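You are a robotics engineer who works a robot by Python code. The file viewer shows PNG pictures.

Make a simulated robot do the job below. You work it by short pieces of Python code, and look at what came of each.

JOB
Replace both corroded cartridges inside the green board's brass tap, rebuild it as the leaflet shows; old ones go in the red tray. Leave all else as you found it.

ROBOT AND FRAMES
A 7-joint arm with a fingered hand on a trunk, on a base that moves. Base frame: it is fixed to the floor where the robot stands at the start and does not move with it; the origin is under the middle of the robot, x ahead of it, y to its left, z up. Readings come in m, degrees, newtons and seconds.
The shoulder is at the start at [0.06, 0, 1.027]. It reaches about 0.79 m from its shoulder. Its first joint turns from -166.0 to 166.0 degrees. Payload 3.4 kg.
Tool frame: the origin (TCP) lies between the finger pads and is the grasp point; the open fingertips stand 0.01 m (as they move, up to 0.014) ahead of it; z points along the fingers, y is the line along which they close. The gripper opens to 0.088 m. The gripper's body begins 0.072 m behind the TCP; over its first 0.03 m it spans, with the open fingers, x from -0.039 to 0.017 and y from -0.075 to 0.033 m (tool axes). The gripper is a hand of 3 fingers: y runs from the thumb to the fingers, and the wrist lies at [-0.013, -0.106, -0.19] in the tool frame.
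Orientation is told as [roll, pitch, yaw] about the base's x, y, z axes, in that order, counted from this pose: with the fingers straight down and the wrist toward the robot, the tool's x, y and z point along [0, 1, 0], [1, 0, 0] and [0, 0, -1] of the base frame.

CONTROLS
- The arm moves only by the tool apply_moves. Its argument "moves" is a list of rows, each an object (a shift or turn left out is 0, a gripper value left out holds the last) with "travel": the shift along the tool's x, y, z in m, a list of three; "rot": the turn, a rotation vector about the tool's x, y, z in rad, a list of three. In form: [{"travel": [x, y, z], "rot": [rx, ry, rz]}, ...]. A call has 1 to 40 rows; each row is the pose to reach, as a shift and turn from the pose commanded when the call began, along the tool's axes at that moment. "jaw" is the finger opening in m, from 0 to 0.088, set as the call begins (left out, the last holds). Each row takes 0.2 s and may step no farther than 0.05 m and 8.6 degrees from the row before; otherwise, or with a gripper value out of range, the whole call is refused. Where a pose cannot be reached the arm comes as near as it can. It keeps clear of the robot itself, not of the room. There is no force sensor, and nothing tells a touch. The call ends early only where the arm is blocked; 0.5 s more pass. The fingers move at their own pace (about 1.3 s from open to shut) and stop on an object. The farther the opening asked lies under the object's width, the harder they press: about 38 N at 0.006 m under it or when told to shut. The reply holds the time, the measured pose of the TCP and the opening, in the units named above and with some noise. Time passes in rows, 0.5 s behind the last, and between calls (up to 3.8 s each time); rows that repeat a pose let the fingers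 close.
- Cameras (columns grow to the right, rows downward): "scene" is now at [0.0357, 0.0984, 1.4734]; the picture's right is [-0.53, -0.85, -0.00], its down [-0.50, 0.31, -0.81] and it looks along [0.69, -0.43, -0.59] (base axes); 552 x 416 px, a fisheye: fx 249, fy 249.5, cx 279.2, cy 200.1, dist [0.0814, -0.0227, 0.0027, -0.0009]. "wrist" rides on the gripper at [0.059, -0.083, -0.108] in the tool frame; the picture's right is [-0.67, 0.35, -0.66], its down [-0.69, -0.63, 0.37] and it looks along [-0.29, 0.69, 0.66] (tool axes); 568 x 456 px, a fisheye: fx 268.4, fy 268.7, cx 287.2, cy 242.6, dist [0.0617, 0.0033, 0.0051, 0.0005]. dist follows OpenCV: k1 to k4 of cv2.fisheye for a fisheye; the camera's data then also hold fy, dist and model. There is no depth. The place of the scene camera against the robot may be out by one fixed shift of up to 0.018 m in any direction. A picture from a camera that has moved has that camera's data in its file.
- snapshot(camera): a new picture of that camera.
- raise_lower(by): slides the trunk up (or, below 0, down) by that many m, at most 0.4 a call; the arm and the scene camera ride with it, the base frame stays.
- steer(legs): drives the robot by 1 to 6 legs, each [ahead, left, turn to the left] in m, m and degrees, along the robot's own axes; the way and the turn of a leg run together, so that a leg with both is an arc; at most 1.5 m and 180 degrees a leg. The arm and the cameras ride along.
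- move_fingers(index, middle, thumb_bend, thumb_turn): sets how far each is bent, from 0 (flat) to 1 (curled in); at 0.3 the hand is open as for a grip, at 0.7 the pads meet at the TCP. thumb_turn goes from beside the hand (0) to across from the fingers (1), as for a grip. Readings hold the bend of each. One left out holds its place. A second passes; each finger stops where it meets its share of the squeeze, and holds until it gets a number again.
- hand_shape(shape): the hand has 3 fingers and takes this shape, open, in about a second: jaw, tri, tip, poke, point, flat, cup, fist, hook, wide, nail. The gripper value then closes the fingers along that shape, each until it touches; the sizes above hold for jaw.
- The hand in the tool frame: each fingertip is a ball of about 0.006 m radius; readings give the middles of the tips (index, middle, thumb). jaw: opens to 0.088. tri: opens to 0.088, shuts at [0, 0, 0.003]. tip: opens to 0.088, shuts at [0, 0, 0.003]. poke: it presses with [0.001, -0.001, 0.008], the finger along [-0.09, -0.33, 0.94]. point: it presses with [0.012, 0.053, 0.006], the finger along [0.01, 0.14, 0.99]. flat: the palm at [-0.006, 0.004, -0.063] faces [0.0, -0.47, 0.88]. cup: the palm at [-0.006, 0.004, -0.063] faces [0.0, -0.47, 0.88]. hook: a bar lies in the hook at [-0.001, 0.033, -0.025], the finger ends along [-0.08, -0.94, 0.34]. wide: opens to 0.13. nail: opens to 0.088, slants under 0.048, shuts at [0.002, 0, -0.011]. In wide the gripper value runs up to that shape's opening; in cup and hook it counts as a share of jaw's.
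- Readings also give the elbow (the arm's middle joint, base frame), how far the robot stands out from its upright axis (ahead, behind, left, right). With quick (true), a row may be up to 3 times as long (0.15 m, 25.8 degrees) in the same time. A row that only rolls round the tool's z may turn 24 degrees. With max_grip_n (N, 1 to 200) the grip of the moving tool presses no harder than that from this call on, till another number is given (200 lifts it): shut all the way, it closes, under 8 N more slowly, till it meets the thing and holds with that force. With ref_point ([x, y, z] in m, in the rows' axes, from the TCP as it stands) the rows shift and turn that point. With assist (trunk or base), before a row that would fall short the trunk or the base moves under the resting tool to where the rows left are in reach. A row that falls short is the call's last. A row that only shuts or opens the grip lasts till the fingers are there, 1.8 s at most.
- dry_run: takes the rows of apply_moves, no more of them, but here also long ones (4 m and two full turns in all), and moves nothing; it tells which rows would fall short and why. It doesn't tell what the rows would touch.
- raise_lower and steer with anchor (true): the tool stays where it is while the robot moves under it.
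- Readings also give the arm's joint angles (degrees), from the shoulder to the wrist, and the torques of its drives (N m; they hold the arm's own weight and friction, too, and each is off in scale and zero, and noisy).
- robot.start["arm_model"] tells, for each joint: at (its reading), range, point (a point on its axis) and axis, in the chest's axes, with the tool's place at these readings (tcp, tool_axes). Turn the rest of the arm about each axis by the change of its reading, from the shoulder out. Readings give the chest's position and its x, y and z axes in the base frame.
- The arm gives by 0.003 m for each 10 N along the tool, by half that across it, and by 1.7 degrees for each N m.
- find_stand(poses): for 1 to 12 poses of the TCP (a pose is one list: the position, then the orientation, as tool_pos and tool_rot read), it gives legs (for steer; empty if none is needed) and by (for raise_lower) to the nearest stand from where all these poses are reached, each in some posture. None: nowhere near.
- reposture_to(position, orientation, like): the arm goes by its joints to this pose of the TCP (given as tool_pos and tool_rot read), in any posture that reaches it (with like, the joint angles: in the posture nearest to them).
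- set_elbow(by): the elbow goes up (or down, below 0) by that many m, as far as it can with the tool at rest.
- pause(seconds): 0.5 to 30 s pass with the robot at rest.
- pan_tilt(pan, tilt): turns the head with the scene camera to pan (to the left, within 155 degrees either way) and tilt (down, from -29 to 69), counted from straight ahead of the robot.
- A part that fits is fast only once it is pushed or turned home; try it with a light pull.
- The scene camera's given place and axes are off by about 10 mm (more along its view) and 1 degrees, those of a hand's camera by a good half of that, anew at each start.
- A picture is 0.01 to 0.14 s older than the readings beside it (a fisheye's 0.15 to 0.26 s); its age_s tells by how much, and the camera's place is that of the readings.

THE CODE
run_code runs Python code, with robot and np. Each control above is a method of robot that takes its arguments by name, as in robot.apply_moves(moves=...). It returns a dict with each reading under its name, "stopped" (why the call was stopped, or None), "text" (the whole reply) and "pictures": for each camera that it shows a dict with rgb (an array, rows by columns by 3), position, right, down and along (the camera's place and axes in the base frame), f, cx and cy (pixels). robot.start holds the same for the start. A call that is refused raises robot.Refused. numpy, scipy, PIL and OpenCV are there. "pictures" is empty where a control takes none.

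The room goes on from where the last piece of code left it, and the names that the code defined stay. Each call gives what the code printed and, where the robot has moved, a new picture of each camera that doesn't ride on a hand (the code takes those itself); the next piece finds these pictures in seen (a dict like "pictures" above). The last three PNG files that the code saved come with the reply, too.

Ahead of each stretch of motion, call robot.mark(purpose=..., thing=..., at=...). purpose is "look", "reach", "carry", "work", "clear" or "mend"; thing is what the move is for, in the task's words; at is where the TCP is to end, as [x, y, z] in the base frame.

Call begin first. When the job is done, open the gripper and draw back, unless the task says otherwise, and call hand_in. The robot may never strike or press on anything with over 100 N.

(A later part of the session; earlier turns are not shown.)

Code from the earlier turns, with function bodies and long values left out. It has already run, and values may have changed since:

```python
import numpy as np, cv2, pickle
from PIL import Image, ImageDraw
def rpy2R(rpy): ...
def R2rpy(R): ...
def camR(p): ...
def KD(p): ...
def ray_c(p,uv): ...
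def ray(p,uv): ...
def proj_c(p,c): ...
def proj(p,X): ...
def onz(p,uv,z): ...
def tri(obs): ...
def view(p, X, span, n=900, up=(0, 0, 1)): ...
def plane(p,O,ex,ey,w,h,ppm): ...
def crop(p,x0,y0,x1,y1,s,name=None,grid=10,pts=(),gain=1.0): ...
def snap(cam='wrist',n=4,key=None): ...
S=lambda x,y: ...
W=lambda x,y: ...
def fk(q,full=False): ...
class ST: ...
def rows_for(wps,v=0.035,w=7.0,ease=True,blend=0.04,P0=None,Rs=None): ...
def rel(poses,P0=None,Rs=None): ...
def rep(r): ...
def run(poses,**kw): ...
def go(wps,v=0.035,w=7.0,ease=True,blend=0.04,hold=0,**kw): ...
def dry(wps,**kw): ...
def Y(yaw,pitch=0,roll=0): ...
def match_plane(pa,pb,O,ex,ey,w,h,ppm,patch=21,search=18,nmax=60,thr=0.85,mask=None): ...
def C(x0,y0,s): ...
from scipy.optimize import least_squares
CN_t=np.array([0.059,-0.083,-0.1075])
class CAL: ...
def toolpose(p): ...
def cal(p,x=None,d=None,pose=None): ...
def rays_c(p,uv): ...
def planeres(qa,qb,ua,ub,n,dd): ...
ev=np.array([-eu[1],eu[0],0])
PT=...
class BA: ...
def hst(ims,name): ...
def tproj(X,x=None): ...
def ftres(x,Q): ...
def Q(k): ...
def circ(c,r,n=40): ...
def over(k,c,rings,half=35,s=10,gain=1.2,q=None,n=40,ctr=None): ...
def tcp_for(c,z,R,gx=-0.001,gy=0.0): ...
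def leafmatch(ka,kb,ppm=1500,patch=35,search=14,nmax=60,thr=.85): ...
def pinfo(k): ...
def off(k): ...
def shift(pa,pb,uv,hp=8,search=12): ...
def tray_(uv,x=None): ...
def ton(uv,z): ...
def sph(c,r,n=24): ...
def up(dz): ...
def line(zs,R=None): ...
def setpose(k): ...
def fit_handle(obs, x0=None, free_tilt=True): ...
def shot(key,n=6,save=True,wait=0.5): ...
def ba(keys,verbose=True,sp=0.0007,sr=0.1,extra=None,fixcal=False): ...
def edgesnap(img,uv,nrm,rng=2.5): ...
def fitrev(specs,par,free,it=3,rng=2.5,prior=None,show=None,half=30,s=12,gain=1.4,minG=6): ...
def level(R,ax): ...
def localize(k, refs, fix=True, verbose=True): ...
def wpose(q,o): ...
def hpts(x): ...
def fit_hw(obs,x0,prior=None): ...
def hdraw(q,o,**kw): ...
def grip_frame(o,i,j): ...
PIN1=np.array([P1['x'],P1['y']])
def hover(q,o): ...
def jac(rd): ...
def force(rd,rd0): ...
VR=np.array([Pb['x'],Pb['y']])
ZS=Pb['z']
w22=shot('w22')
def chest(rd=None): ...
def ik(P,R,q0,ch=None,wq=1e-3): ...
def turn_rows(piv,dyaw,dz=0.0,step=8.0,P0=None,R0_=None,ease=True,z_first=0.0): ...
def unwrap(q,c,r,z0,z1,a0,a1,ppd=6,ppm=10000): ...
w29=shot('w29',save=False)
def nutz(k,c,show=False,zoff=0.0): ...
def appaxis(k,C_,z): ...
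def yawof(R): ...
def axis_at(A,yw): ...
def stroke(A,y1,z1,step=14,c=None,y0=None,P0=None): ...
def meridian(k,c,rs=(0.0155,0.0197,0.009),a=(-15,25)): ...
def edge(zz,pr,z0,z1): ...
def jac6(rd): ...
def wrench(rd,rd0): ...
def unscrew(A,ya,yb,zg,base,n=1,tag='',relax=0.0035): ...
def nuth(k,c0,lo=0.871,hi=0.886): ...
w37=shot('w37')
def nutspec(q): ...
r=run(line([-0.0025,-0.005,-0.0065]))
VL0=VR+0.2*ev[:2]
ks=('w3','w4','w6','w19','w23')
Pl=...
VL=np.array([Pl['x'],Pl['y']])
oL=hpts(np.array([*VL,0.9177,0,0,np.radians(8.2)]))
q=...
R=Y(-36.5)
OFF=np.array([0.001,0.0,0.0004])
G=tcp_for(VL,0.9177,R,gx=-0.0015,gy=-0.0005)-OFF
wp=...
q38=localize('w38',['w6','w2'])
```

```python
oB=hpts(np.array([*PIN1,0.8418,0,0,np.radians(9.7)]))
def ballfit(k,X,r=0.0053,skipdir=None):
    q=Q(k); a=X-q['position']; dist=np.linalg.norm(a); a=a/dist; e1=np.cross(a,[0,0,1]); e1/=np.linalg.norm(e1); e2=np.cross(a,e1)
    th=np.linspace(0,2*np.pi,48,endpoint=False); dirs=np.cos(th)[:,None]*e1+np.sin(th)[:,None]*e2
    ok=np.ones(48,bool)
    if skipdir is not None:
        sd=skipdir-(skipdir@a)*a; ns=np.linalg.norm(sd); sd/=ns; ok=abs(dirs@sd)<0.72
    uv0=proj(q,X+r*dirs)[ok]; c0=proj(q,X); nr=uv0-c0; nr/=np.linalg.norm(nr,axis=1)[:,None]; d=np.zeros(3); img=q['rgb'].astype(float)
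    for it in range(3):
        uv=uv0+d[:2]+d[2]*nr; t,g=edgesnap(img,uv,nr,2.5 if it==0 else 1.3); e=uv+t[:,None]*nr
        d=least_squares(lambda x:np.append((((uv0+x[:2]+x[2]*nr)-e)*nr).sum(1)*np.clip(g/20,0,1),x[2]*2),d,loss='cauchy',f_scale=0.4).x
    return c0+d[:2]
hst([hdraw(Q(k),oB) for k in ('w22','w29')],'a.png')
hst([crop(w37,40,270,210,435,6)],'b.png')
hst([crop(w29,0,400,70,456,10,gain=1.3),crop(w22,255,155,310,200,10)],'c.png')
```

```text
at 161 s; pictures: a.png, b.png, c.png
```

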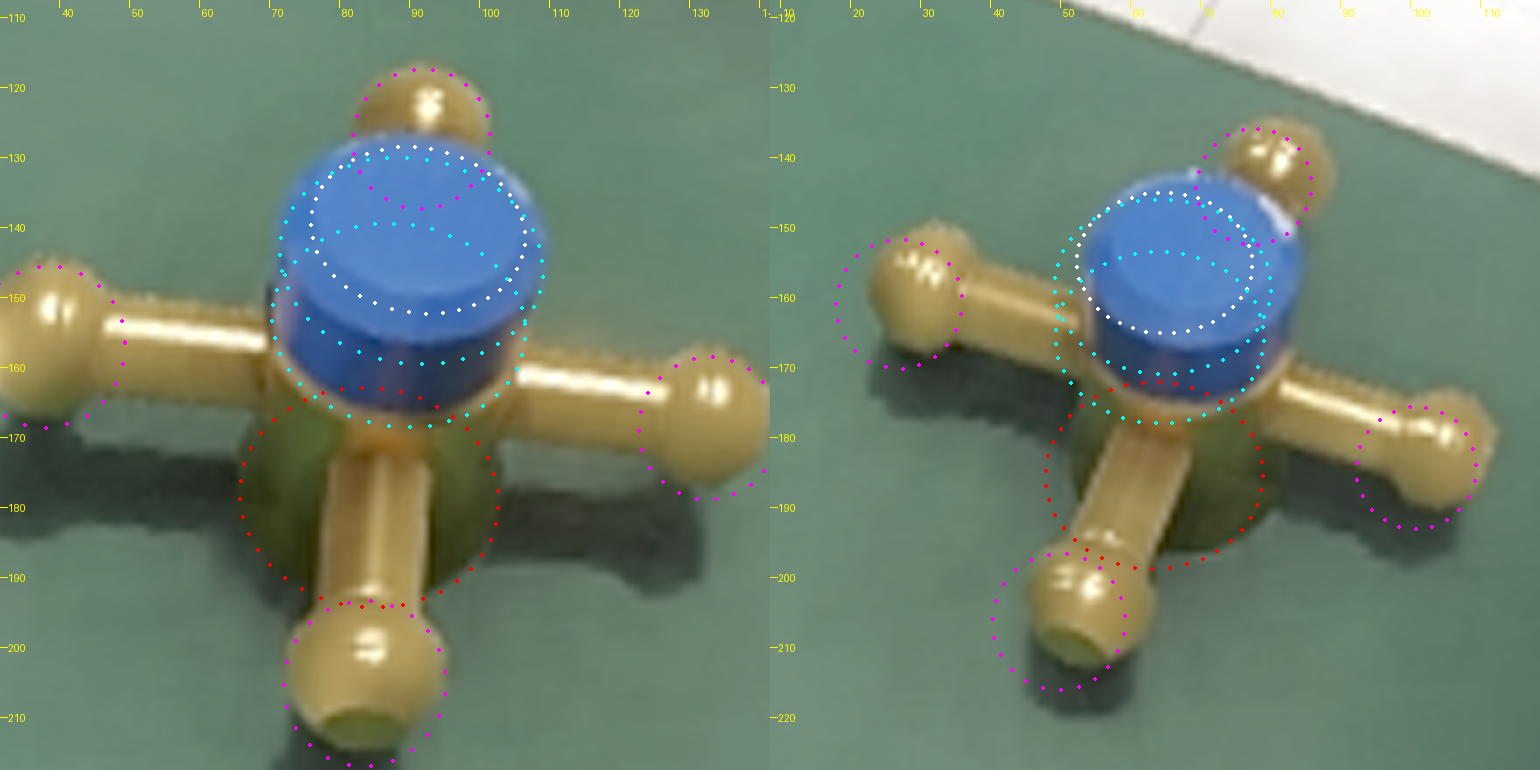

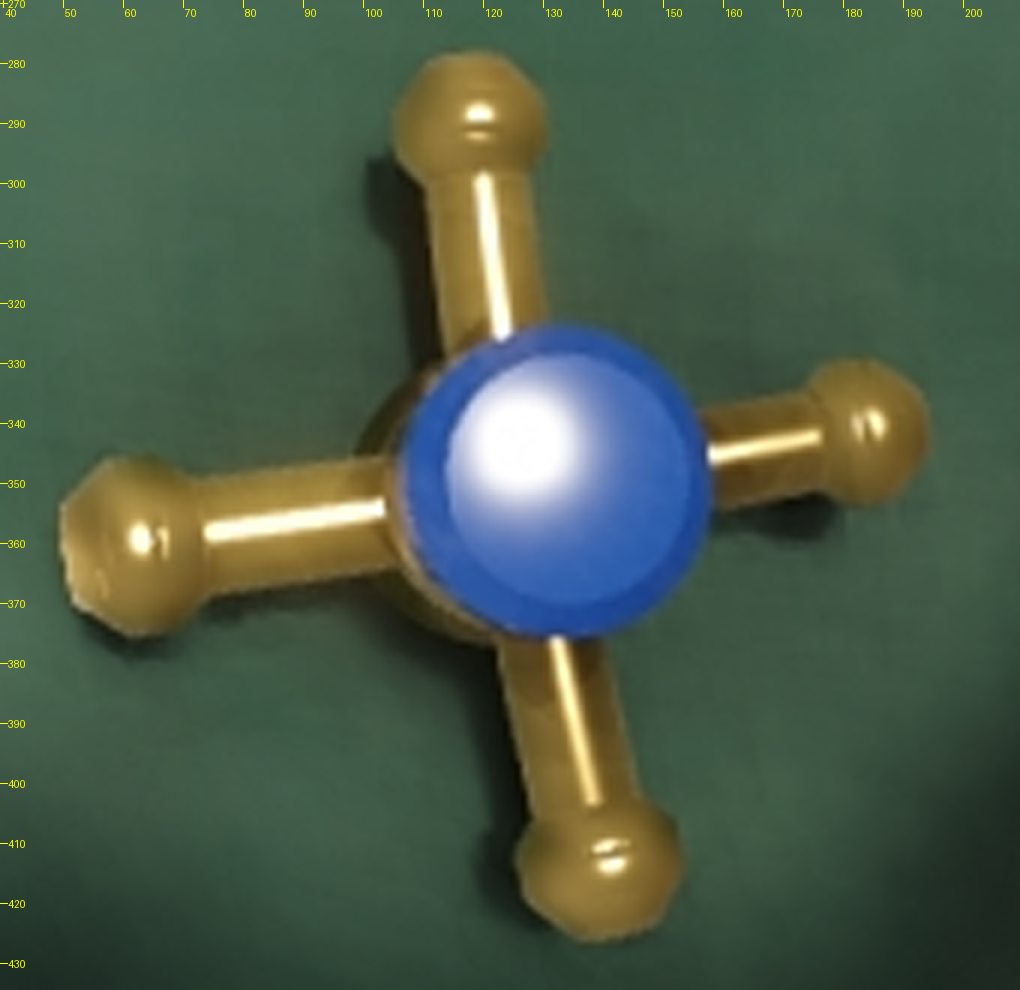

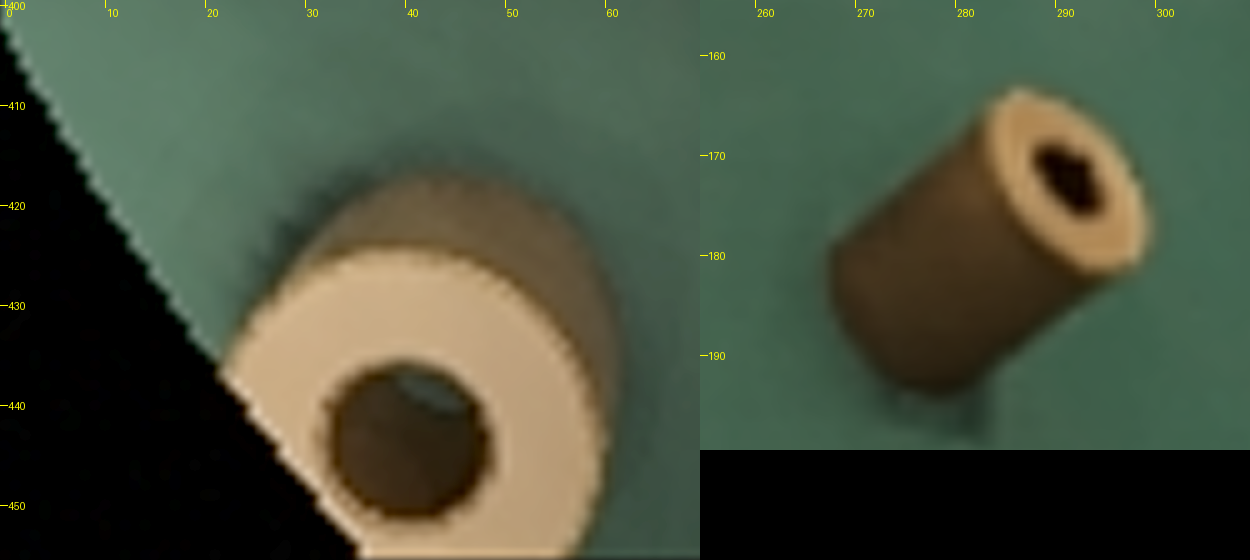

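```python
PT['B0']={'w22':(132.5,166.7),'w29':(54.3,203.2),'w37':(183.5,341.3)}
PT['B1']={'w22':(92,126.5),'w29':(103.3,181.3),'w37':(118,290.5)}
PT['B2']={'w22':(38,156),'w29':(81.3,142.3),'w37':(62.5,360.3)}
PT['B3']={'w22':(83.7,203.5),'w29':(31,158.5),'w37':(139.5,413.5)}
PT['Bc']={'w22':(90.5,138.7),'w29':(68,152.3),'w37':(133.7,349)}
PT['peg'].update({'w29':(40.3,443.5),'w22':(291.2,172.2)})
PT['stemR']={'w19':(266.3,305.7),'w23':(270.5,307),'w13':(120.3,119.5)}
PT['L0']={'w19':(243.3,92.2),'w23':(222,81),'w38':(240.5,282.6)}
PT['L2']={'w19':(198.3,73.5),'w23':(173,66),'w38':(255,350.2)}
PT['pin2']['w22']=W(172,704)
u=np.array(W(928,280)); PT['mouth']={'w3':W(161,290),'w4':W(191,72)}
PT.pop('mouth'); PT.pop('b_front')
KEYS=['w2','w3','w4','w6','w9','w10','w12','w13','w19','w22','w23','w29','w37','w38']
ba(KEYS,extra=ftres,sp=0.0009)
```

```text
t mm [ 3.28 -2.36 -6.48] +- [0.53 0.54 0.82] r deg [-0.3   0.55 -0.34] +- [0.07 0.09 0.14] slab 0.853
{'w2w3L': 0.23, 'w3w4L': 0.23, 'w2w4L': 0.16, 'w4w6L': 0.35, 'w6w9L': 0.18, 'w2w9L': 0.16, 'w2w6L': 0.25, 'w9w10L': 0.14, 'w2w10L': 0.34, 'w9w12L': 0.31, 'w2w12L': 0.19, 'w9w13L': 0.49, 'w2w13L': 0.34, 'w6w19L': 0.78, 'w2w19L': 0.25, 'w9w22L': 0.13, 'w2w22L': 0.17, 'w6w23L': 0.34, 'w2w23L': 0.26, 'w9w37L': 0.15, 'w2w37L': 0.15, 'w6w38L': 0.21, 'w2w38L': 0.19, 'b_left': 0.14, 'b_back': 0.46, 'b_right': 0.67, 'slabBR': 0.5, 'peg': 0.38, 'pin2': 0.32, 'h0': 0.03, 'h1': 0.1, 'B0': 0.77, 'B1': 1.38, 'B2': 0.56, 'B3': 0.54, 'Bc': 1.64, 'stemR': 0.07, 'L0': 0.63, 'L2': 0.13, 'extra': 0.62, 'pose': 0.43, 'prior': 0.73}
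w2 [-3.2  -1.24  1.87] [0.05 0.07 0.02] vs cmd [-3.5 -2.4  1.6]
w3 [0.69 0.13 0.07] [-0.08 -0.33 -0.15] vs cmd [ 1.1  0.1 -0.8]
w4 [-0.17 -0.58 -0.38] [-0.04 -0.07 -0.02] vs cmd [1.7 0.3 0.7]
w6 [-0.21 -0.32 -0.41] [-0.02  0.05  0.01] vs cmd [2.1 0.1 0.7]
w9 [ 0.01  0.48 -0.13] [ 0.02  0.02 -0.  ] vs cmd [ 1.5 -0.3  1.3]
w10 [-0.53  0.77  0.09] [ 0.06 -0.02  0.03] vs cmd [ 1.  -0.1  0.7]
w12 [-0.26 -0.23  0.47] [-0.04 -0.04  0.04] vs cmd [ 1.5 -0.4 -0.4]
w13 [-0.23 -0.37 -0.06] [ 0.08 -0.03  0.01] vs cmd [ 2.  -1.1  0.2]
w19 [ 0.17  0.29 -0.4 ] [0.03 0.03 0.  ] vs cmd [ 1.6 -0.6  0.4]
w22 [0.89 0.04 0.55] [-0.03  0.02 -0.05] vs cmd [ 1.7 -0.5  1.4]
w23 [ 0.43 -1.02 -0.09] [ 0.01 -0.03 -0.04] vs cmd [-0.4 -0.1  0. ]
w29 [ 0.48 -0.48 -0.05] [-0.03 -0.01  0.02] vs cmd [ 1.6 -0.9  0.5]
w37 [0.17 0.58 0.12] [ 0.03 -0.   -0.  ] vs cmd [ 0.5  0.6 -0. ]
w38 [-0.76  0.21 -0.09] [-0.06  0.09 -0.03] vs cmd [0.7 2.8 1.1]
b_left [ 0.553  -0.1076  0.9189]
b_back [ 0.5805 -0.1279  0.9195]
b_right [ 0.5601 -0.1554  0.9186]
slabBR [ 0.6319 -0.1738  0.858 ]
peg [ 0.6521 -0.2312  0.8507]
pin2 [ 0.5254 -0.3612  0.8357]
h0 [ 0.4991 -0.2685  0.8589]
h1 [ 0.5    -0.2981  0.8415]
B0 [ 0.536  -0.2677  0.8438]
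B1 [ 0.5077 -0.248   0.8437]
B2 [ 0.4876 -0.2761  0.8433]
B3 [ 0.516  -0.2962  0.8435]
Bc [ 0.5116 -0.272   0.8607]
stemR [ 0.5573 -0.1313  0.9184]
L0 [0.5515 0.0728 0.9184]
L2 [0.5026 0.0656 0.9187]
at 161 s; pictures: none, as the robot has not moved
```

```python
HR=0.02455; HC=0.0172
ks=('w9','w10','w13','w4','w6','w19'); sp=[(Q(k),'r','z',(-70,70)) for k in ks]+[(Q(k),'rw',(0.869,0.886),s_) for k in ks[:3] for s_ in (1,-1)]
Pb=fitrev(sp,dict(x=VR[0]-0.001,y=VR[1]-0.0008,r=0.028,z=0.8565,rw=0.024),['x','y','r','z','rw']); VR=np.array([Pb['x'],Pb['y']]); ZS=Pb['z']; RBELL=Pb['r']
ks=('w3','w4','w6','w19','w23','w38')
Pl=fitrev([(Q(k),RBELL,'z',(-70,70)) for k in ks]+[(Q(k),Pb['rw'],(0.869,0.886),s_) for k in ks[:5] for s_ in (1,-1)],dict(x=VL[0],y=VL[1]-0.001,z=ZS),['x','y','z']); VL=np.array([Pl['x'],Pl['y']])
sp=[]
for k in ('w2','w4','w6','w13','w22'): sp+=[(Q(k),'r','zt',(0,350)),(Q(k),'r','zb',(-70,70))]
pg=BA.X['peg']; P=fitrev(sp,dict(x=pg[0],y=pg[1],r=0.0085,zt=pg[2],zb=pg[2]-0.021),['x','y','r','zt','zb']); ZB=P['zb']
PIN1=np.mean([BA.X[f'B{i}'] for i in range(4)],0)[:2]; PIN2=BA.X['pin2'][:2]
print(VR,VL,np.linalg.norm(VR-VL),ZS,ZB,PIN1,PIN2)
top=plane(Q('w23'),[0.82,0.36,ZB+0.004],[0,-1,0],[-1,0,0],0.34,0.42,2000); top2=plane(Q('w38'),[0.82,0.36,ZB+0.004],[0,-1,0],[-1,0,0],0.34,0.42,2000)
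im=Image.fromarray(np.hstack([top,top2])); d=ImageDraw.Draw(im)
for o in (0,680):
    for yv in np.arange(0.05,0.36,0.05): d.text((o+(0.36-yv)*2000,2),f'|{yv:.2f}',fill=(255,255,0))
    for xv in np.arange(0.45,0.82,0.05): d.text((o+2,(0.82-xv)*2000-5),f'-{xv:.2f}',fill=(255,255,0))
im.save('a.png')
```

```text
{'x': '0.5570+-0.10', 'y': '-0.1312+-0.12', 'r': '0.0278+-0.08', 'z': '0.8566+-0.14', 'rw': '0.0239+-0.05'} rms 0.37
{'x': '0.5272+-0.05', 'y': '0.0693+-0.12', 'z': '0.8565+-0.13'} rms 0.41
{'x': '0.6521+-0.06', 'y': '-0.2313+-0.04', 'r': '0.0085+-0.03', 'zt': '0.8506+-0.06', 'zb': '0.8295+-0.10'} rms 0.2
[ 0.55696058 -0.13117212] [0.52720816 0.06933788] 0.20270536717089818 0.8566264655826572 0.8294837209303125 [ 0.5118177  -0.27201198] [ 0.52538989 -0.36120443]
at 161 s; pictures: a.png
```

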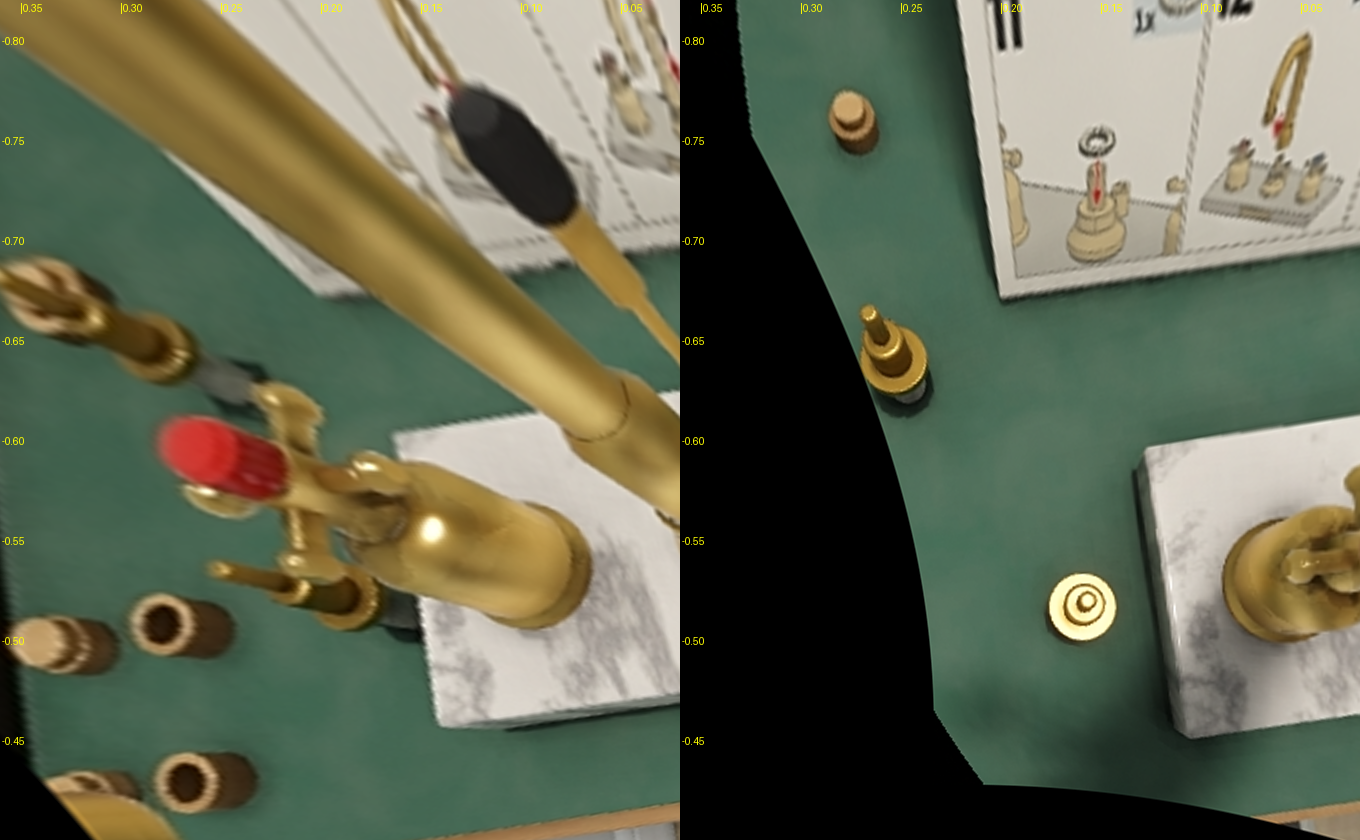

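```python
ZA=0.9186
R=Y(-36.5); OFF=off('w38')
G=tcp_for(VL,ZA,R,gx=-0.0015,gy=-0.0005)-OFF
go([(G,R)],v=0.016)
robot.mark(purpose='work',thing='red handle',at=[float(v) for v in G+[0,0,0.03]])
r=run([(G,R)],jaw=0.0,max_grip_n=12)
w39=shot('w39',save=False,wait=0); w39['settled']=True; q39=localize('w39',['w6','w2'])
GL_h=(G.copy(),R.copy())
r=run(line([0.0015,0.004,0.008,0.014,0.021,0.026]))
w40=shot('w40',save=False); q40=localize('w40',['w6','w2'])
hst([crop(w39,225,240,335,365,7,gain=1.3),crop(w40,225,240,335,365,7,gain=1.3)],'a.png')
```

```text
t 162.4 stop None pos [0.5278, 0.0696, 0.9176] rot [0.1, -0.4, -36.5] err mm [-0.   2.1  0.1] deg [-0.2 -0.4  0. ] grip 0.0385
   q [73.7, -45.4, 91.4, 122.8, 16.9, 40.6, 58.0] tq [-0.17, 4.77, -4.1, -3.15, -0.19, -0.34, 0.04] trunk 1.0267
t 164.0 stop None pos [0.5277, 0.0704, 0.9164] rot [0.1, -0.4, -36.5] err mm [-0.1  2.9 -1.1] deg [-0.2 -0.4  0. ] grip 0.0168
   q [73.7, -45.4, 91.5, 122.9, 16.9, 40.5, 58.0] tq [1.01, 4.82, -5.2, -3.62, -0.52, -0.68, 0.04] trunk 1.0266
w39 read-cmd [ 0.2  2.5 -0.1] [-0.06 -0.32  0.1 ] tips [[0.0049, 0.0122, 0.0021], [-0.0092, 0.0125, 0.0028], [0.0, -0.015, 0.0014]] grip 0.0168
w39 n [35, 60] d [ 0.6 -0.5  0.6] [-0.04  0.04 -0.06] off [0.8 1.9 0.5] rms 0.14
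t 166.0 stop None pos [0.5296, 0.0685, 0.9437] rot [0.1, -0.4, -36.5] err mm [1.8 1.  0.2] deg [-0.2 -0.4  0. ] grip 0.015
   q [71.3, -44.1, 86.7, 121.1, 15.1, 44.3, 56.8] tq [-0.23, 5.1, -4.53, -3.58, -0.32, -0.28, -0.01] trunk 1.0267
w40 read-cmd [1.5 0.5 0.4] [-0.11 -0.31  0.08] tips [[0.0051, 0.0109, 0.0022], [-0.0108, 0.0093, 0.0028], [0.0013, -0.0144, 0.0015]] grip 0.015
w40 n [41, 60] d [-0.1  0.6  0.3] [-0.02  0.04 -0.05] off [1.4 1.1 0.7] rms 0.07
at 166 s; pictures: scene, a.png
```

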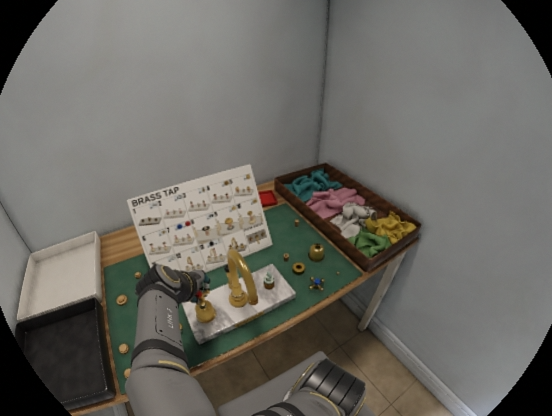

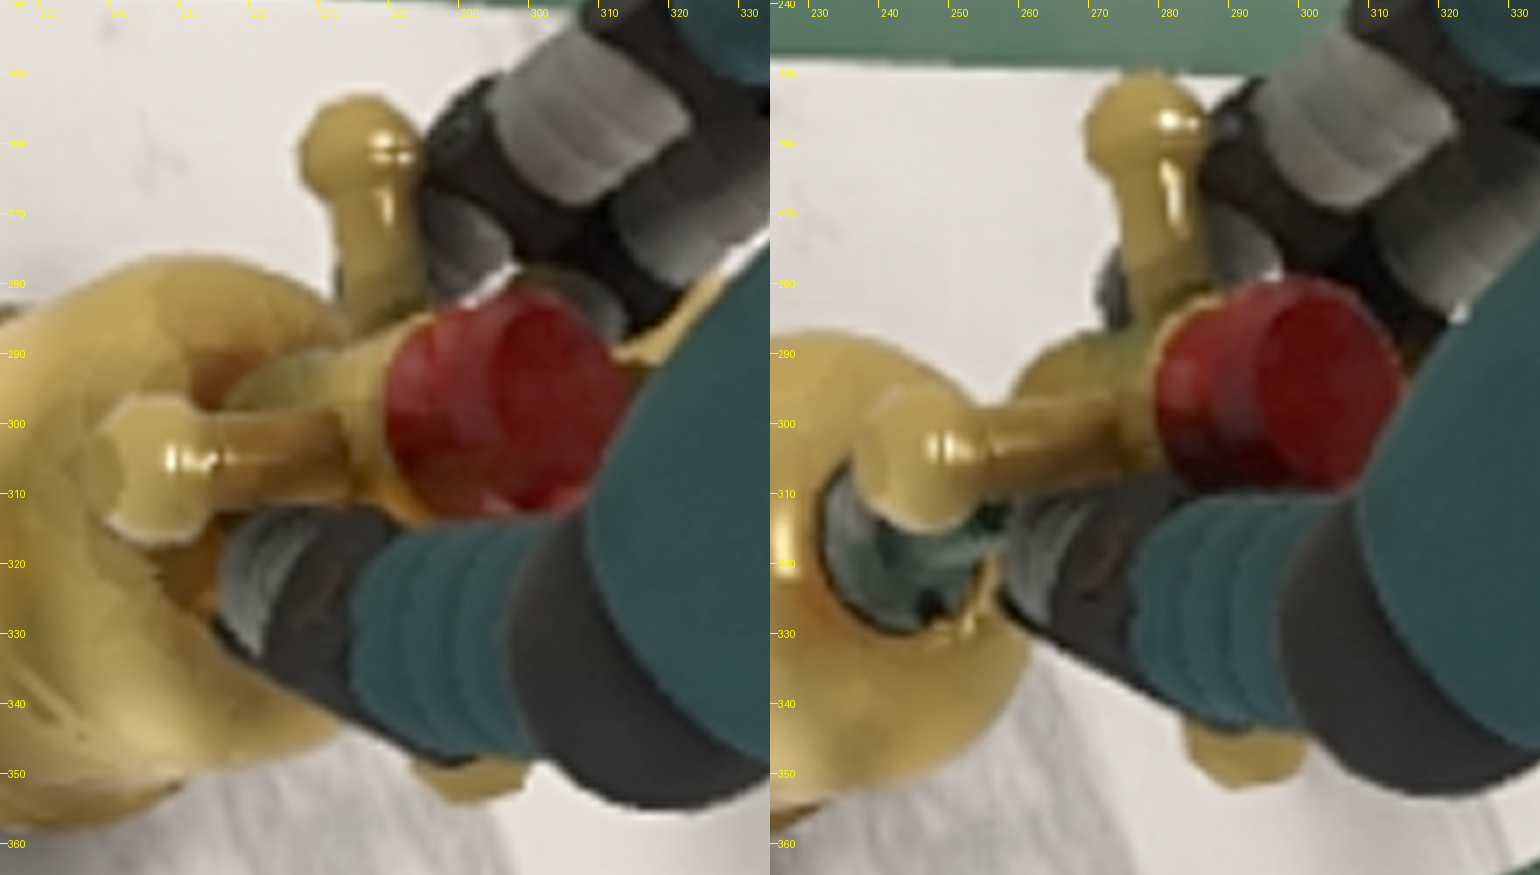

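```python
o39=fit_handle({0:(276.2,260.8),3:(247.3,306.3),2:(291.3,345.4),'cap':(303,297.3)}); wpose(q39,o39)
o40=fit_handle({0:(278.2,258.2),3:(246,305),2:(292.5,343.2),'cap':(303.8,295)}); wpose(q40,o40)
hst([crop(w39,225,240,335,365,7,gain=1.3,pts=hover(q39,o39)),crop(w40,225,240,335,365,7,gain=1.3,pts=hover(q40,o40))],'b.png')
HL_=np.array([0.442,0.178]); Rl=level(Y(-36.5),o40['R'][:,2]); OFF=np.array([0.001,0.002,0.0008])
T=np.array([*HL_,ZB])-Rl@o40['bot']-OFF
wp=[(up(0.008),None),([0.47,0.145,0.945],Rl),(T+[0,0,0.05],Rl),(T+[0,0,0.006],Rl)]
dry(wp)
robot.mark(purpose='carry',thing='red handle',at=[float(v) for v in T])
go(wp,v=0.025,blend=0.03)
w41=shot('w41'); q41=localize('w41',['w6','w38'])
print([shift(w40,w41,uv,hp=9) for uv in [(278,258),(246,305),(297,293)]]); wpose(q41,o40)
crop(w41,225,240,335,365,7,'a.png',gain=1.3,pts=hover(q41,o40))
```

```text
centre [-1.1 -2.  -0.7] +- [0.3 0.4 0.5] tilt,yaw [-3.6  0.7 46.5] +- [0.7 0.7 0.4] res [ 0.2  0.6 -0.8  0.3 -0.3 -0.6  1.9 -0.7 -0.4  0.1] bot [-0.9 -1.1 13.3]
bot [0.5273 0.0693 0.9048] axis tilt deg [ 3.6 -1.7] arm az 7.1
centre [-0.3 -1.4 -2.6] +- [0.3 0.4 0.5] tilt,yaw [-8.8 -2.9 46.3] +- [0.8 0.8 0.4] res [-0.3 -0.2  0.3 -0.4  0.2  0.2 -0.4  0.6 -1.  -0.3] bot [-1.1  0.7 11.2]
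bot [0.5293 0.0673 0.933 ] axis tilt deg [ 5.6 -7.7] arm az 7.6
every row is in reach
fingertips at the last pose, as now bent (base frame): [[0.455, 0.175, 0.842], [0.445, 0.163, 0.84], [0.433, 0.186, 0.845]]
t 169.6 stop None pos [0.4436, 0.178, 0.8454] rot [3.0, 8.6, -36.3] err mm [ 1.5  2.2 -0.5] deg [-0.1 -0.2 -0. ] grip 0.015
   q [73.4, -37.9, 115.5, 120.1, 8.2, 40.2, 87.6] tq [-0.28, 6.07, -3.32, -3.22, -0.21, -0.19, 0.04] trunk 1.0266
w41 read-cmd [ 1.5  1.8 -0.5] [-0.05 -0.17  0.03] tips [[0.0045, 0.0109, 0.0031], [-0.0106, 0.0113, 0.0024], [-0.0004, -0.0137, 0.0021]] grip 0.015
w41 n [21, 60] d [ 0.4 -0.7  0.8] [ 0.04  0.02 -0.04] off [1.9 1.1 0.3] rms 0.12
[array([16.23,  2.23,  0.46]), array([1.96, 1.94, 0.67]), array([ 1.01, -0.09,  0.95])]
bot [0.4429 0.1771 0.835 ] axis tilt deg [ 0.1 -0. ] arm az 7.2
at 170 s; pictures: scene, b.png, w.png, a.png
```

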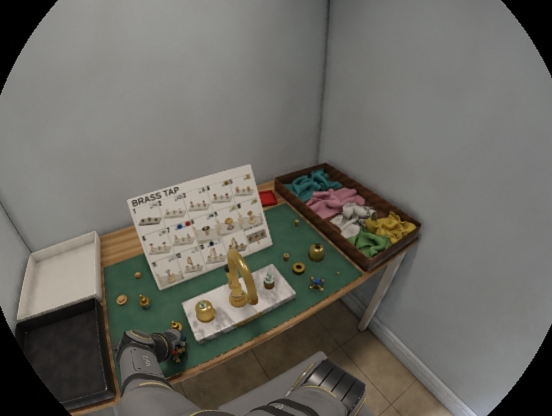

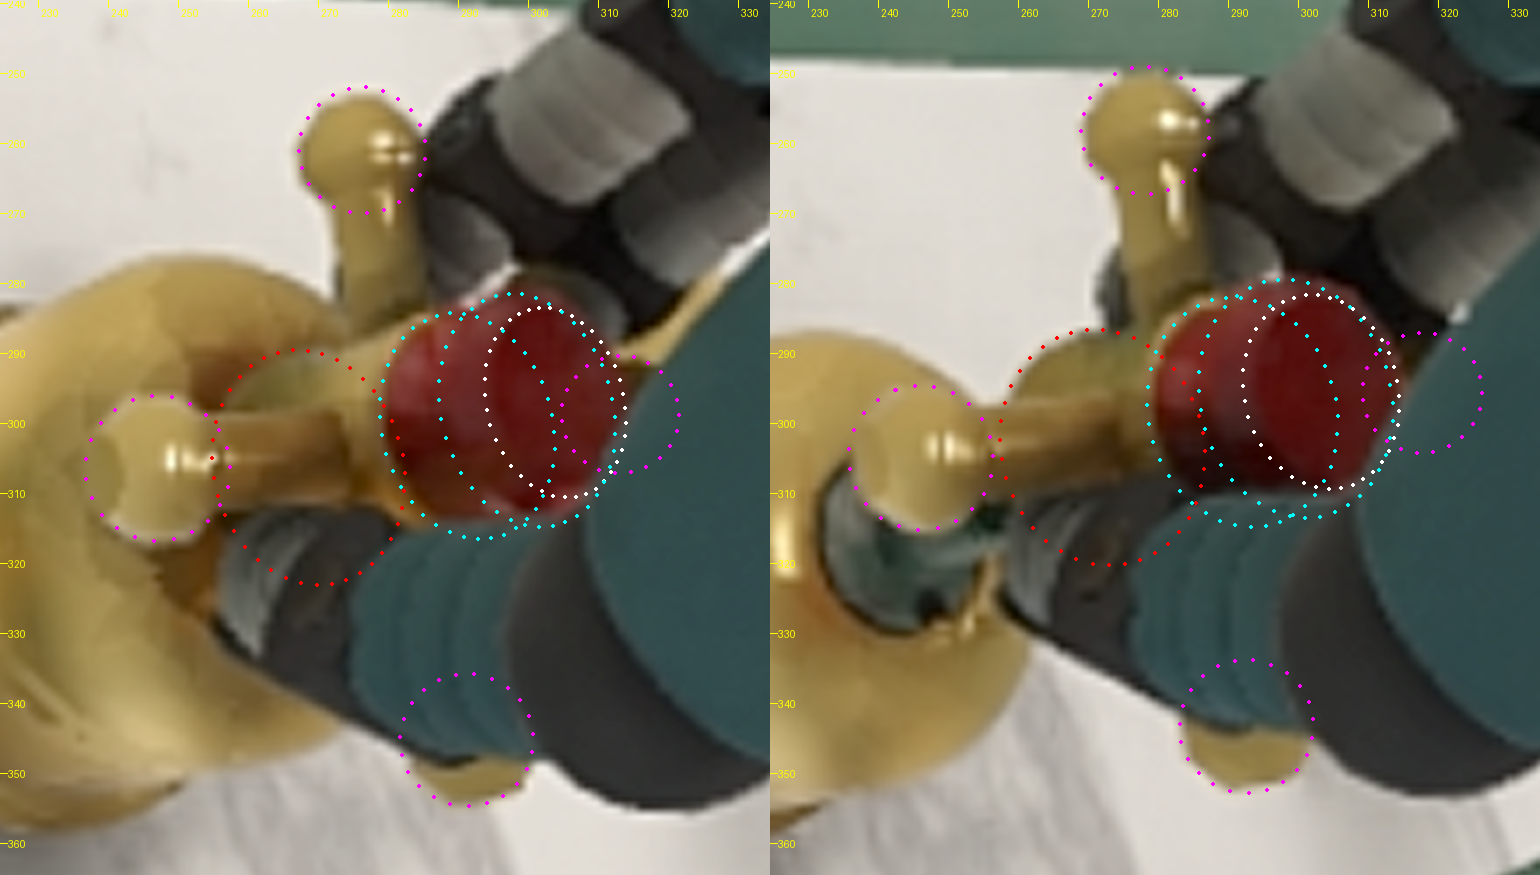

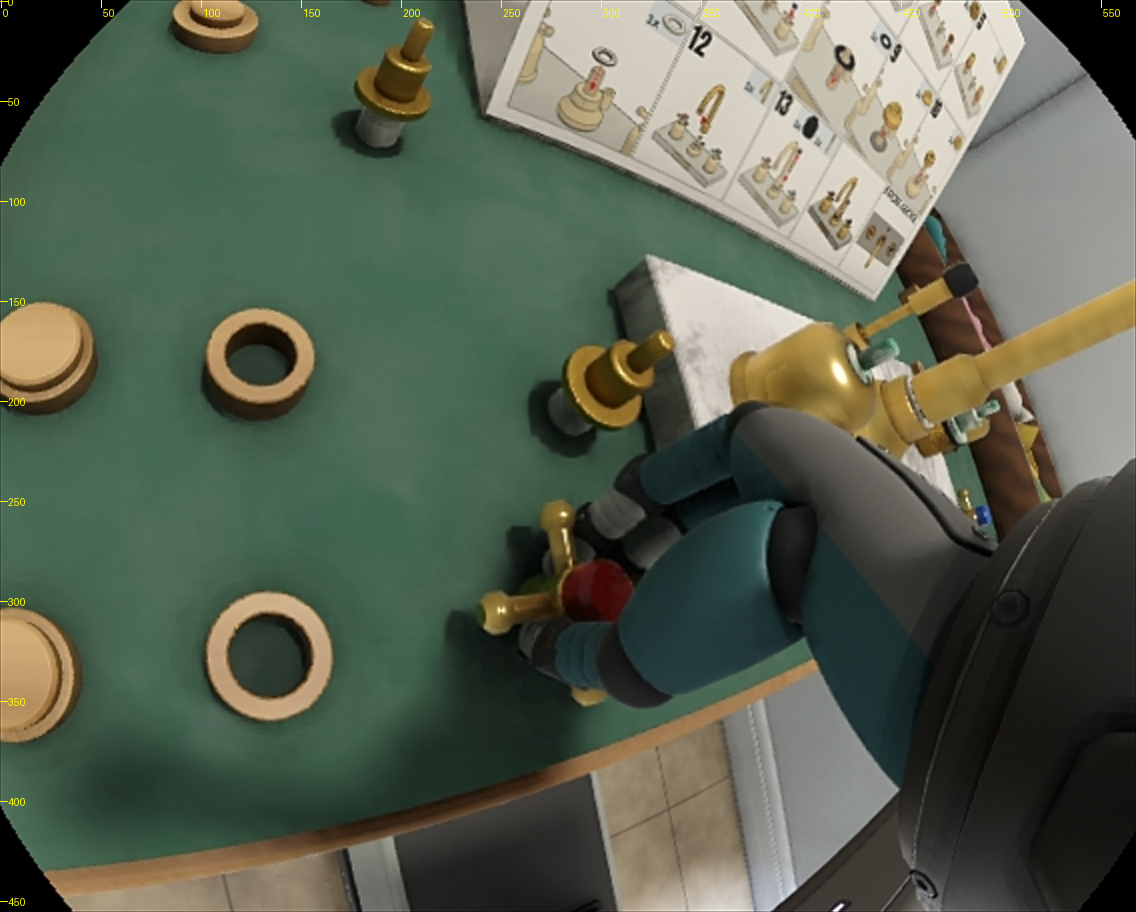

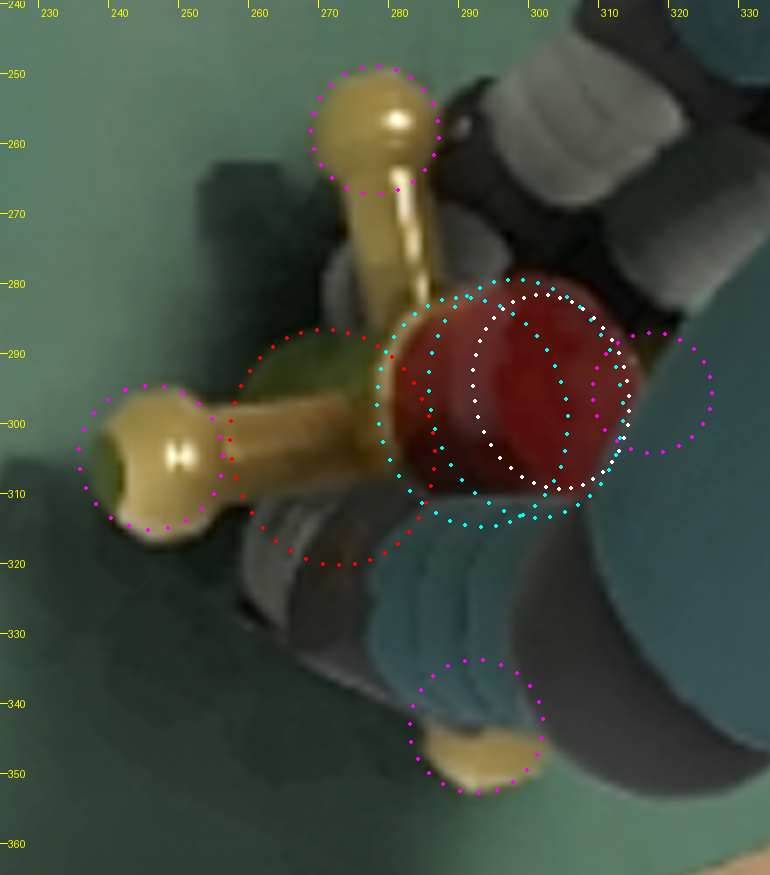

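```python
r=run(line([-0.002,-0.004,-0.0055]))
print(wrench(r,w41['rd']),r['elbow'])
```

```text
t 171.1 stop None pos [0.4426, 0.1782, 0.8389] rot [3.0, 8.6, -36.2] err mm [ 0.5  2.4 -1.5] deg [-0.1 -0.2  0.1] grip 0.015
   q [73.8, -38.6, 116.3, 120.2, 8.8, 39.5, 87.6] tq [0.36, 6.34, -3.32, -3.25, -0.18, -0.11, -0.01] trunk 1.0266
[-0.64 -0.01  2.04 -0.   -0.02  0.  ] [0.1437, 0.0826, 1.2216]
at 171 s; pictures: scene
```

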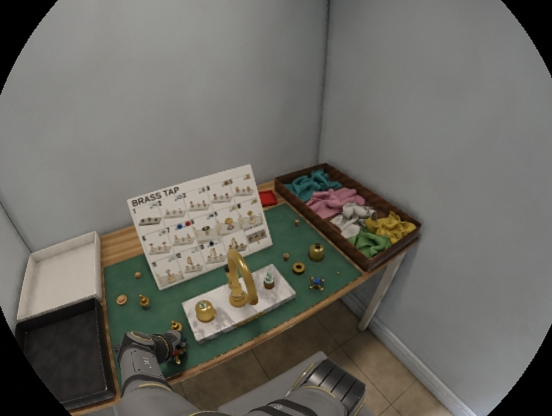

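```python
HL_rest=(ST.P.copy(),ST.R.copy())
robot.mark(purpose='clear',thing='red handle',at=[float(v) for v in ST.P+[0,0,0.04]])
run(line([0.0005,0.0015,0.005,0.013,0.025,0.04]),jaw=0.035)
R=Y(-15); OFF=np.array([0.001,0.0016,0.0005])
G=tcp_for(VL,0.881,R,gx=-0.001,gy=-0.001)-OFF
robot.mark(purpose='reach',thing='left bell cover',at=[float(v) for v in G])
go([([0.465,0.155,0.93],Y(-30,5,2)),(G+[-0.012,0.016,0.066],R),(G+[0,0,0.055],R)],v=0.025,jaw=0.072)
w42=shot('w42'); q42=localize('w42',['w6','w38'])
Pq=fitrev([(q42,RBELL,ZS,(-70,60)),(q42,0.0239,(0.869,0.886),-1)],dict(x=VL[0],y=VL[1]),['x','y'],show='a.png',half=55,s=7,rng=3); print(VL)
```

```text
t 173.9 stop None pos [0.4436, 0.1779, 0.8801] rot [3.0, 8.6, -36.2] err mm [ 1.5  2.1 -0.3] deg [-0.1 -0.2  0.1] grip 0.0354
   q [68.4, -34.3, 109.2, 119.0, 5.4, 45.5, 87.1] tq [0.05, 5.19, -3.24, -3.9, -0.22, -0.01, 0.0] trunk 1.0266
t 176.3 stop None pos [0.5286, 0.0699, 0.9343] rot [0.2, 0.0, -14.9] err mm [ 1.2  1.5 -1.2] deg [ 0.2 -0.1  0.1] grip 0.0721
   q [59.7, -17.7, 82.4, 129.3, -19.6, 29.1, 64.5] tq [0.35, 1.16, -1.49, -4.97, -0.24, -0.3, 0.05] trunk 1.0264
w42 read-cmd [ 1.9  0.8 -0.1] [ 0.24 -0.07  0.11] tips [[0.0049, 0.0421, 0.0047], [-0.0083, 0.0422, 0.004], [-0.0013, -0.0416, 0.0016]] grip 0.0721
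w42 n [47, 60] d [-0.3  0.1  0.1] [-0.05  0.04 -0.05] off [1.6 0.9 0. ] rms 0.08
{'x': '0.5267+-0.17', 'y': '0.0696+-0.10'} rms 0.53
[0.52720816 0.06933788]
at 177 s; pictures: scene, w.png, a.png
```

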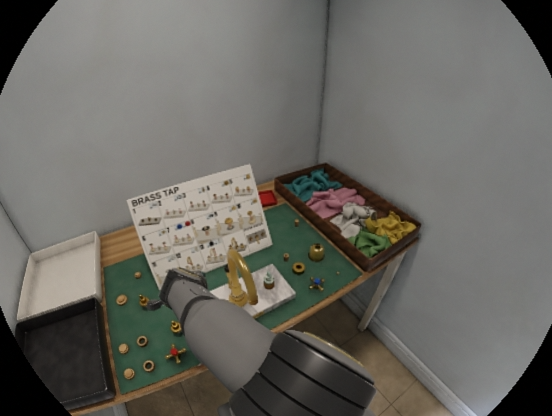

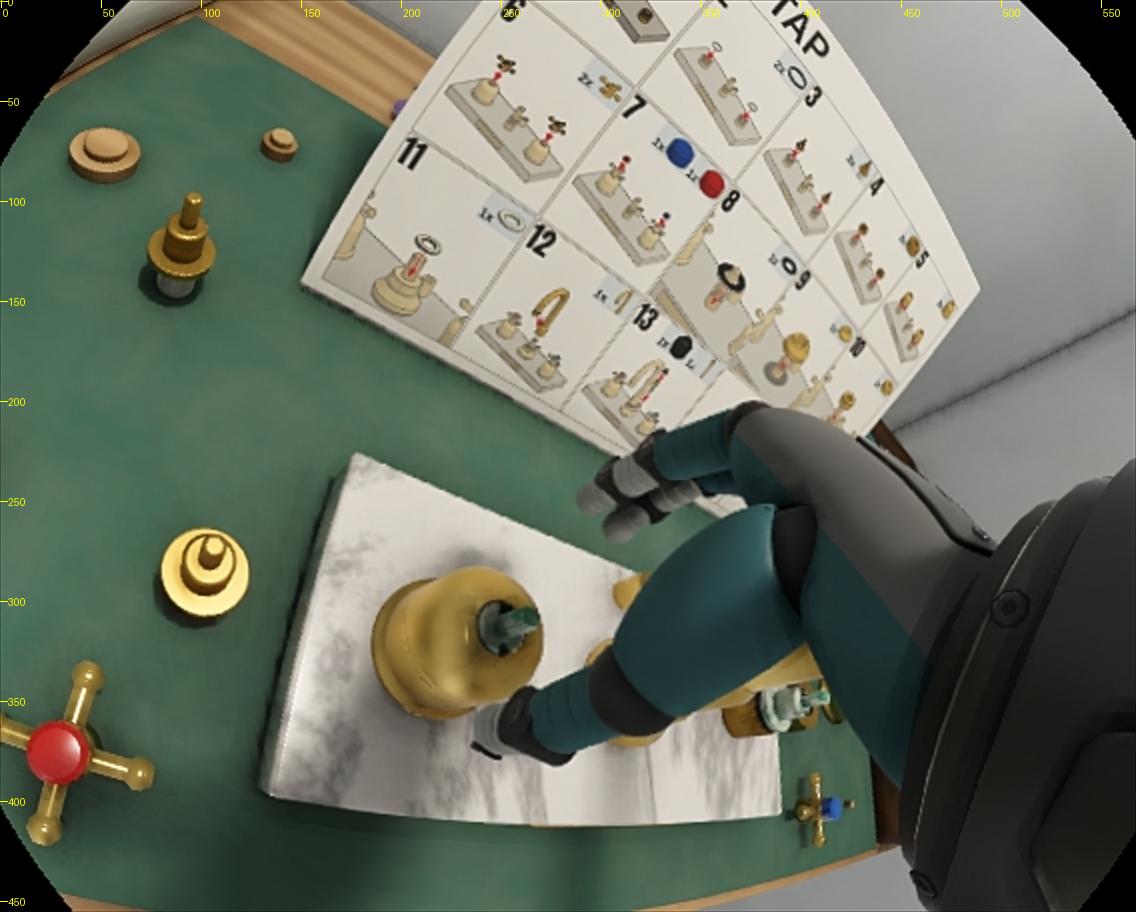

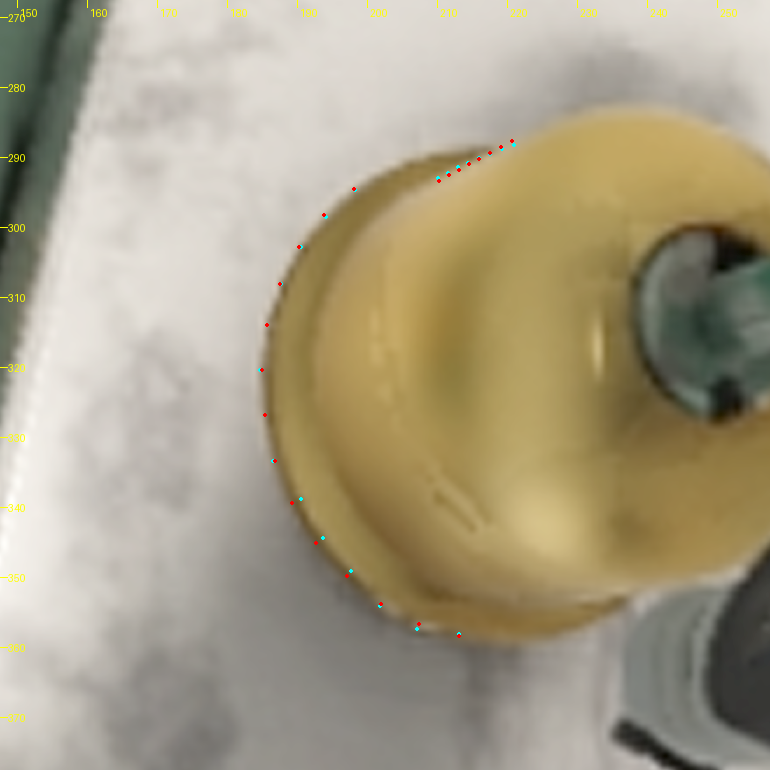

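```python
G=tcp_for(VL,0.881,R,gx=-0.001,gy=-0.001)-np.array([0.0014,0.0012,0.0003])
go([(G,R)],v=0.018)
r=run([(G,R)],jaw=0.0,max_grip_n=15)
w43=shot('w43',save=False,wait=0); w43['settled']=True; q43=localize('w43',['w6','w38'])
BELL_L=np.array([0.578,0.310]); R2=Y(5)
T=tcp_for(BELL_L,0.881-ZS+ZB,R2,gx=-0.001,gy=-0.001)-np.array([0.0014,0.0012,0.0003])
wp=[(G+[0,0,0.078],R),(G+[0.012,0.07,0.08],Y(-10)),(T+[-0.008,-0.025,0.08],Y(3)),(T+[0,0,0.05],R2),(T+[0,0,0.008],R2)]
dry(wp)
robot.mark(purpose='carry',thing='left bell cover',at=[float(v) for v in T])
ps=line([0.002,0.006,0.014,0.026,0.042,0.058])
ps+=rows_for(wp,v=0.028,P0=ps[-1][0],Rs=R,blend=0.02)+[(T+[0,0,0.004],R2)]
r1=run(ps)
r=run([(T+[0,0,0.0015],R2),(T+[0,0,-0.0005],R2)]); print(wrench(r,r1))
w44=shot('w44'); q44=localize('w44',['w38','w42'])
print('bottom',q44['tP'][2]-(q43['tP'][2]-ZS),ZB,wrench(w44['rd'],r1))
```

```text
t 178.3 stop None pos [0.5283, 0.068, 0.8788] rot [0.0, 0.1, -14.9] err mm [ 1.3 -0.8 -1.9] deg [0.  0.1 0.1] grip 0.0721
   q [79.9, -24.2, 103.5, 132.5, -16.7, 18.3, 67.8] tq [0.39, 3.45, -2.07, -4.23, -0.03, -0.26, -0.03] trunk 1.0264
t 180.4 stop None pos [0.5283, 0.0683, 0.8785] rot [0.0, 0.1, -14.9] err mm [ 1.3 -0.5 -2.2] deg [0.  0.1 0.1] grip 0.0415
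   q [80.0, -24.3, 103.6, 132.5, -16.6, 18.3, 67.8] tq [0.32, 3.58, -2.35, -4.12, -0.16, -0.22, 0.02] trunk 1.0263
w43 read-cmd [ 1.3 -0.3 -1.6] [0.05 0.05 0.12] tips [[0.0053, 0.0239, 0.0028], [-0.0088, 0.0242, 0.0033], [0.001, -0.0312, 0.0023]] grip 0.0415
w43 n [42, 60] d [0.6 0.  0.8] [ 0.01 -0.02 -0.08] off [ 1.8 -0.3 -0.8] rms 0.09
every row is in reach
fingertips at the last pose, as now bent (base frame): [[0.602, 0.318, 0.858], [0.603, 0.304, 0.858], [0.548, 0.308, 0.859]]
t 185.4 stop None pos [0.5789, 0.3103, 0.8572] rot [-0.3, -0.1, 4.9] err mm [ 1.4  0.4 -0.4] deg [-0.3 -0.1 -0.1] grip 0.039
   q [103.1, -53.7, 131.2, 82.1, 14.9, 32.1, 43.3] tq [0.35, 11.97, -4.33, -4.29, -0.18, -0.55, -0.02] trunk 1.0263
t 186.2 stop None pos [0.5796, 0.31, 0.8521] rot [-0.3, -0.1, 4.9] err mm [ 2.1  0.1 -1. ] deg [-0.3 -0.1 -0.1] grip 0.039
   q [103.1, -54.1, 131.4, 82.2, 15.1, 31.6, 43.4] tq [0.48, 11.44, -4.28, -4.76, -0.13, -0.54, 0.02] trunk 1.0263
[-0.51 -0.44  0.64  0.01 -0.01  0.05]
w44 read-cmd [ 2.1  0.4 -0.8] [-0.26 -0.07 -0.1 ] tips [[0.0048, 0.0229, 0.0035], [-0.0087, 0.0232, 0.0031], [0.001, -0.0312, 0.0023]] grip 0.039
w44 n [] d [0. 0. 0.] [0. 0. 0.] off [ 2.1  0.4 -0.8] rms 0.0
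bottom 0.8289667367904212 0.8294837209303125 [ 0.76  0.18 -0.9   0.02  0.02  0.06]
at 187 s; pictures: scene, w.png
```

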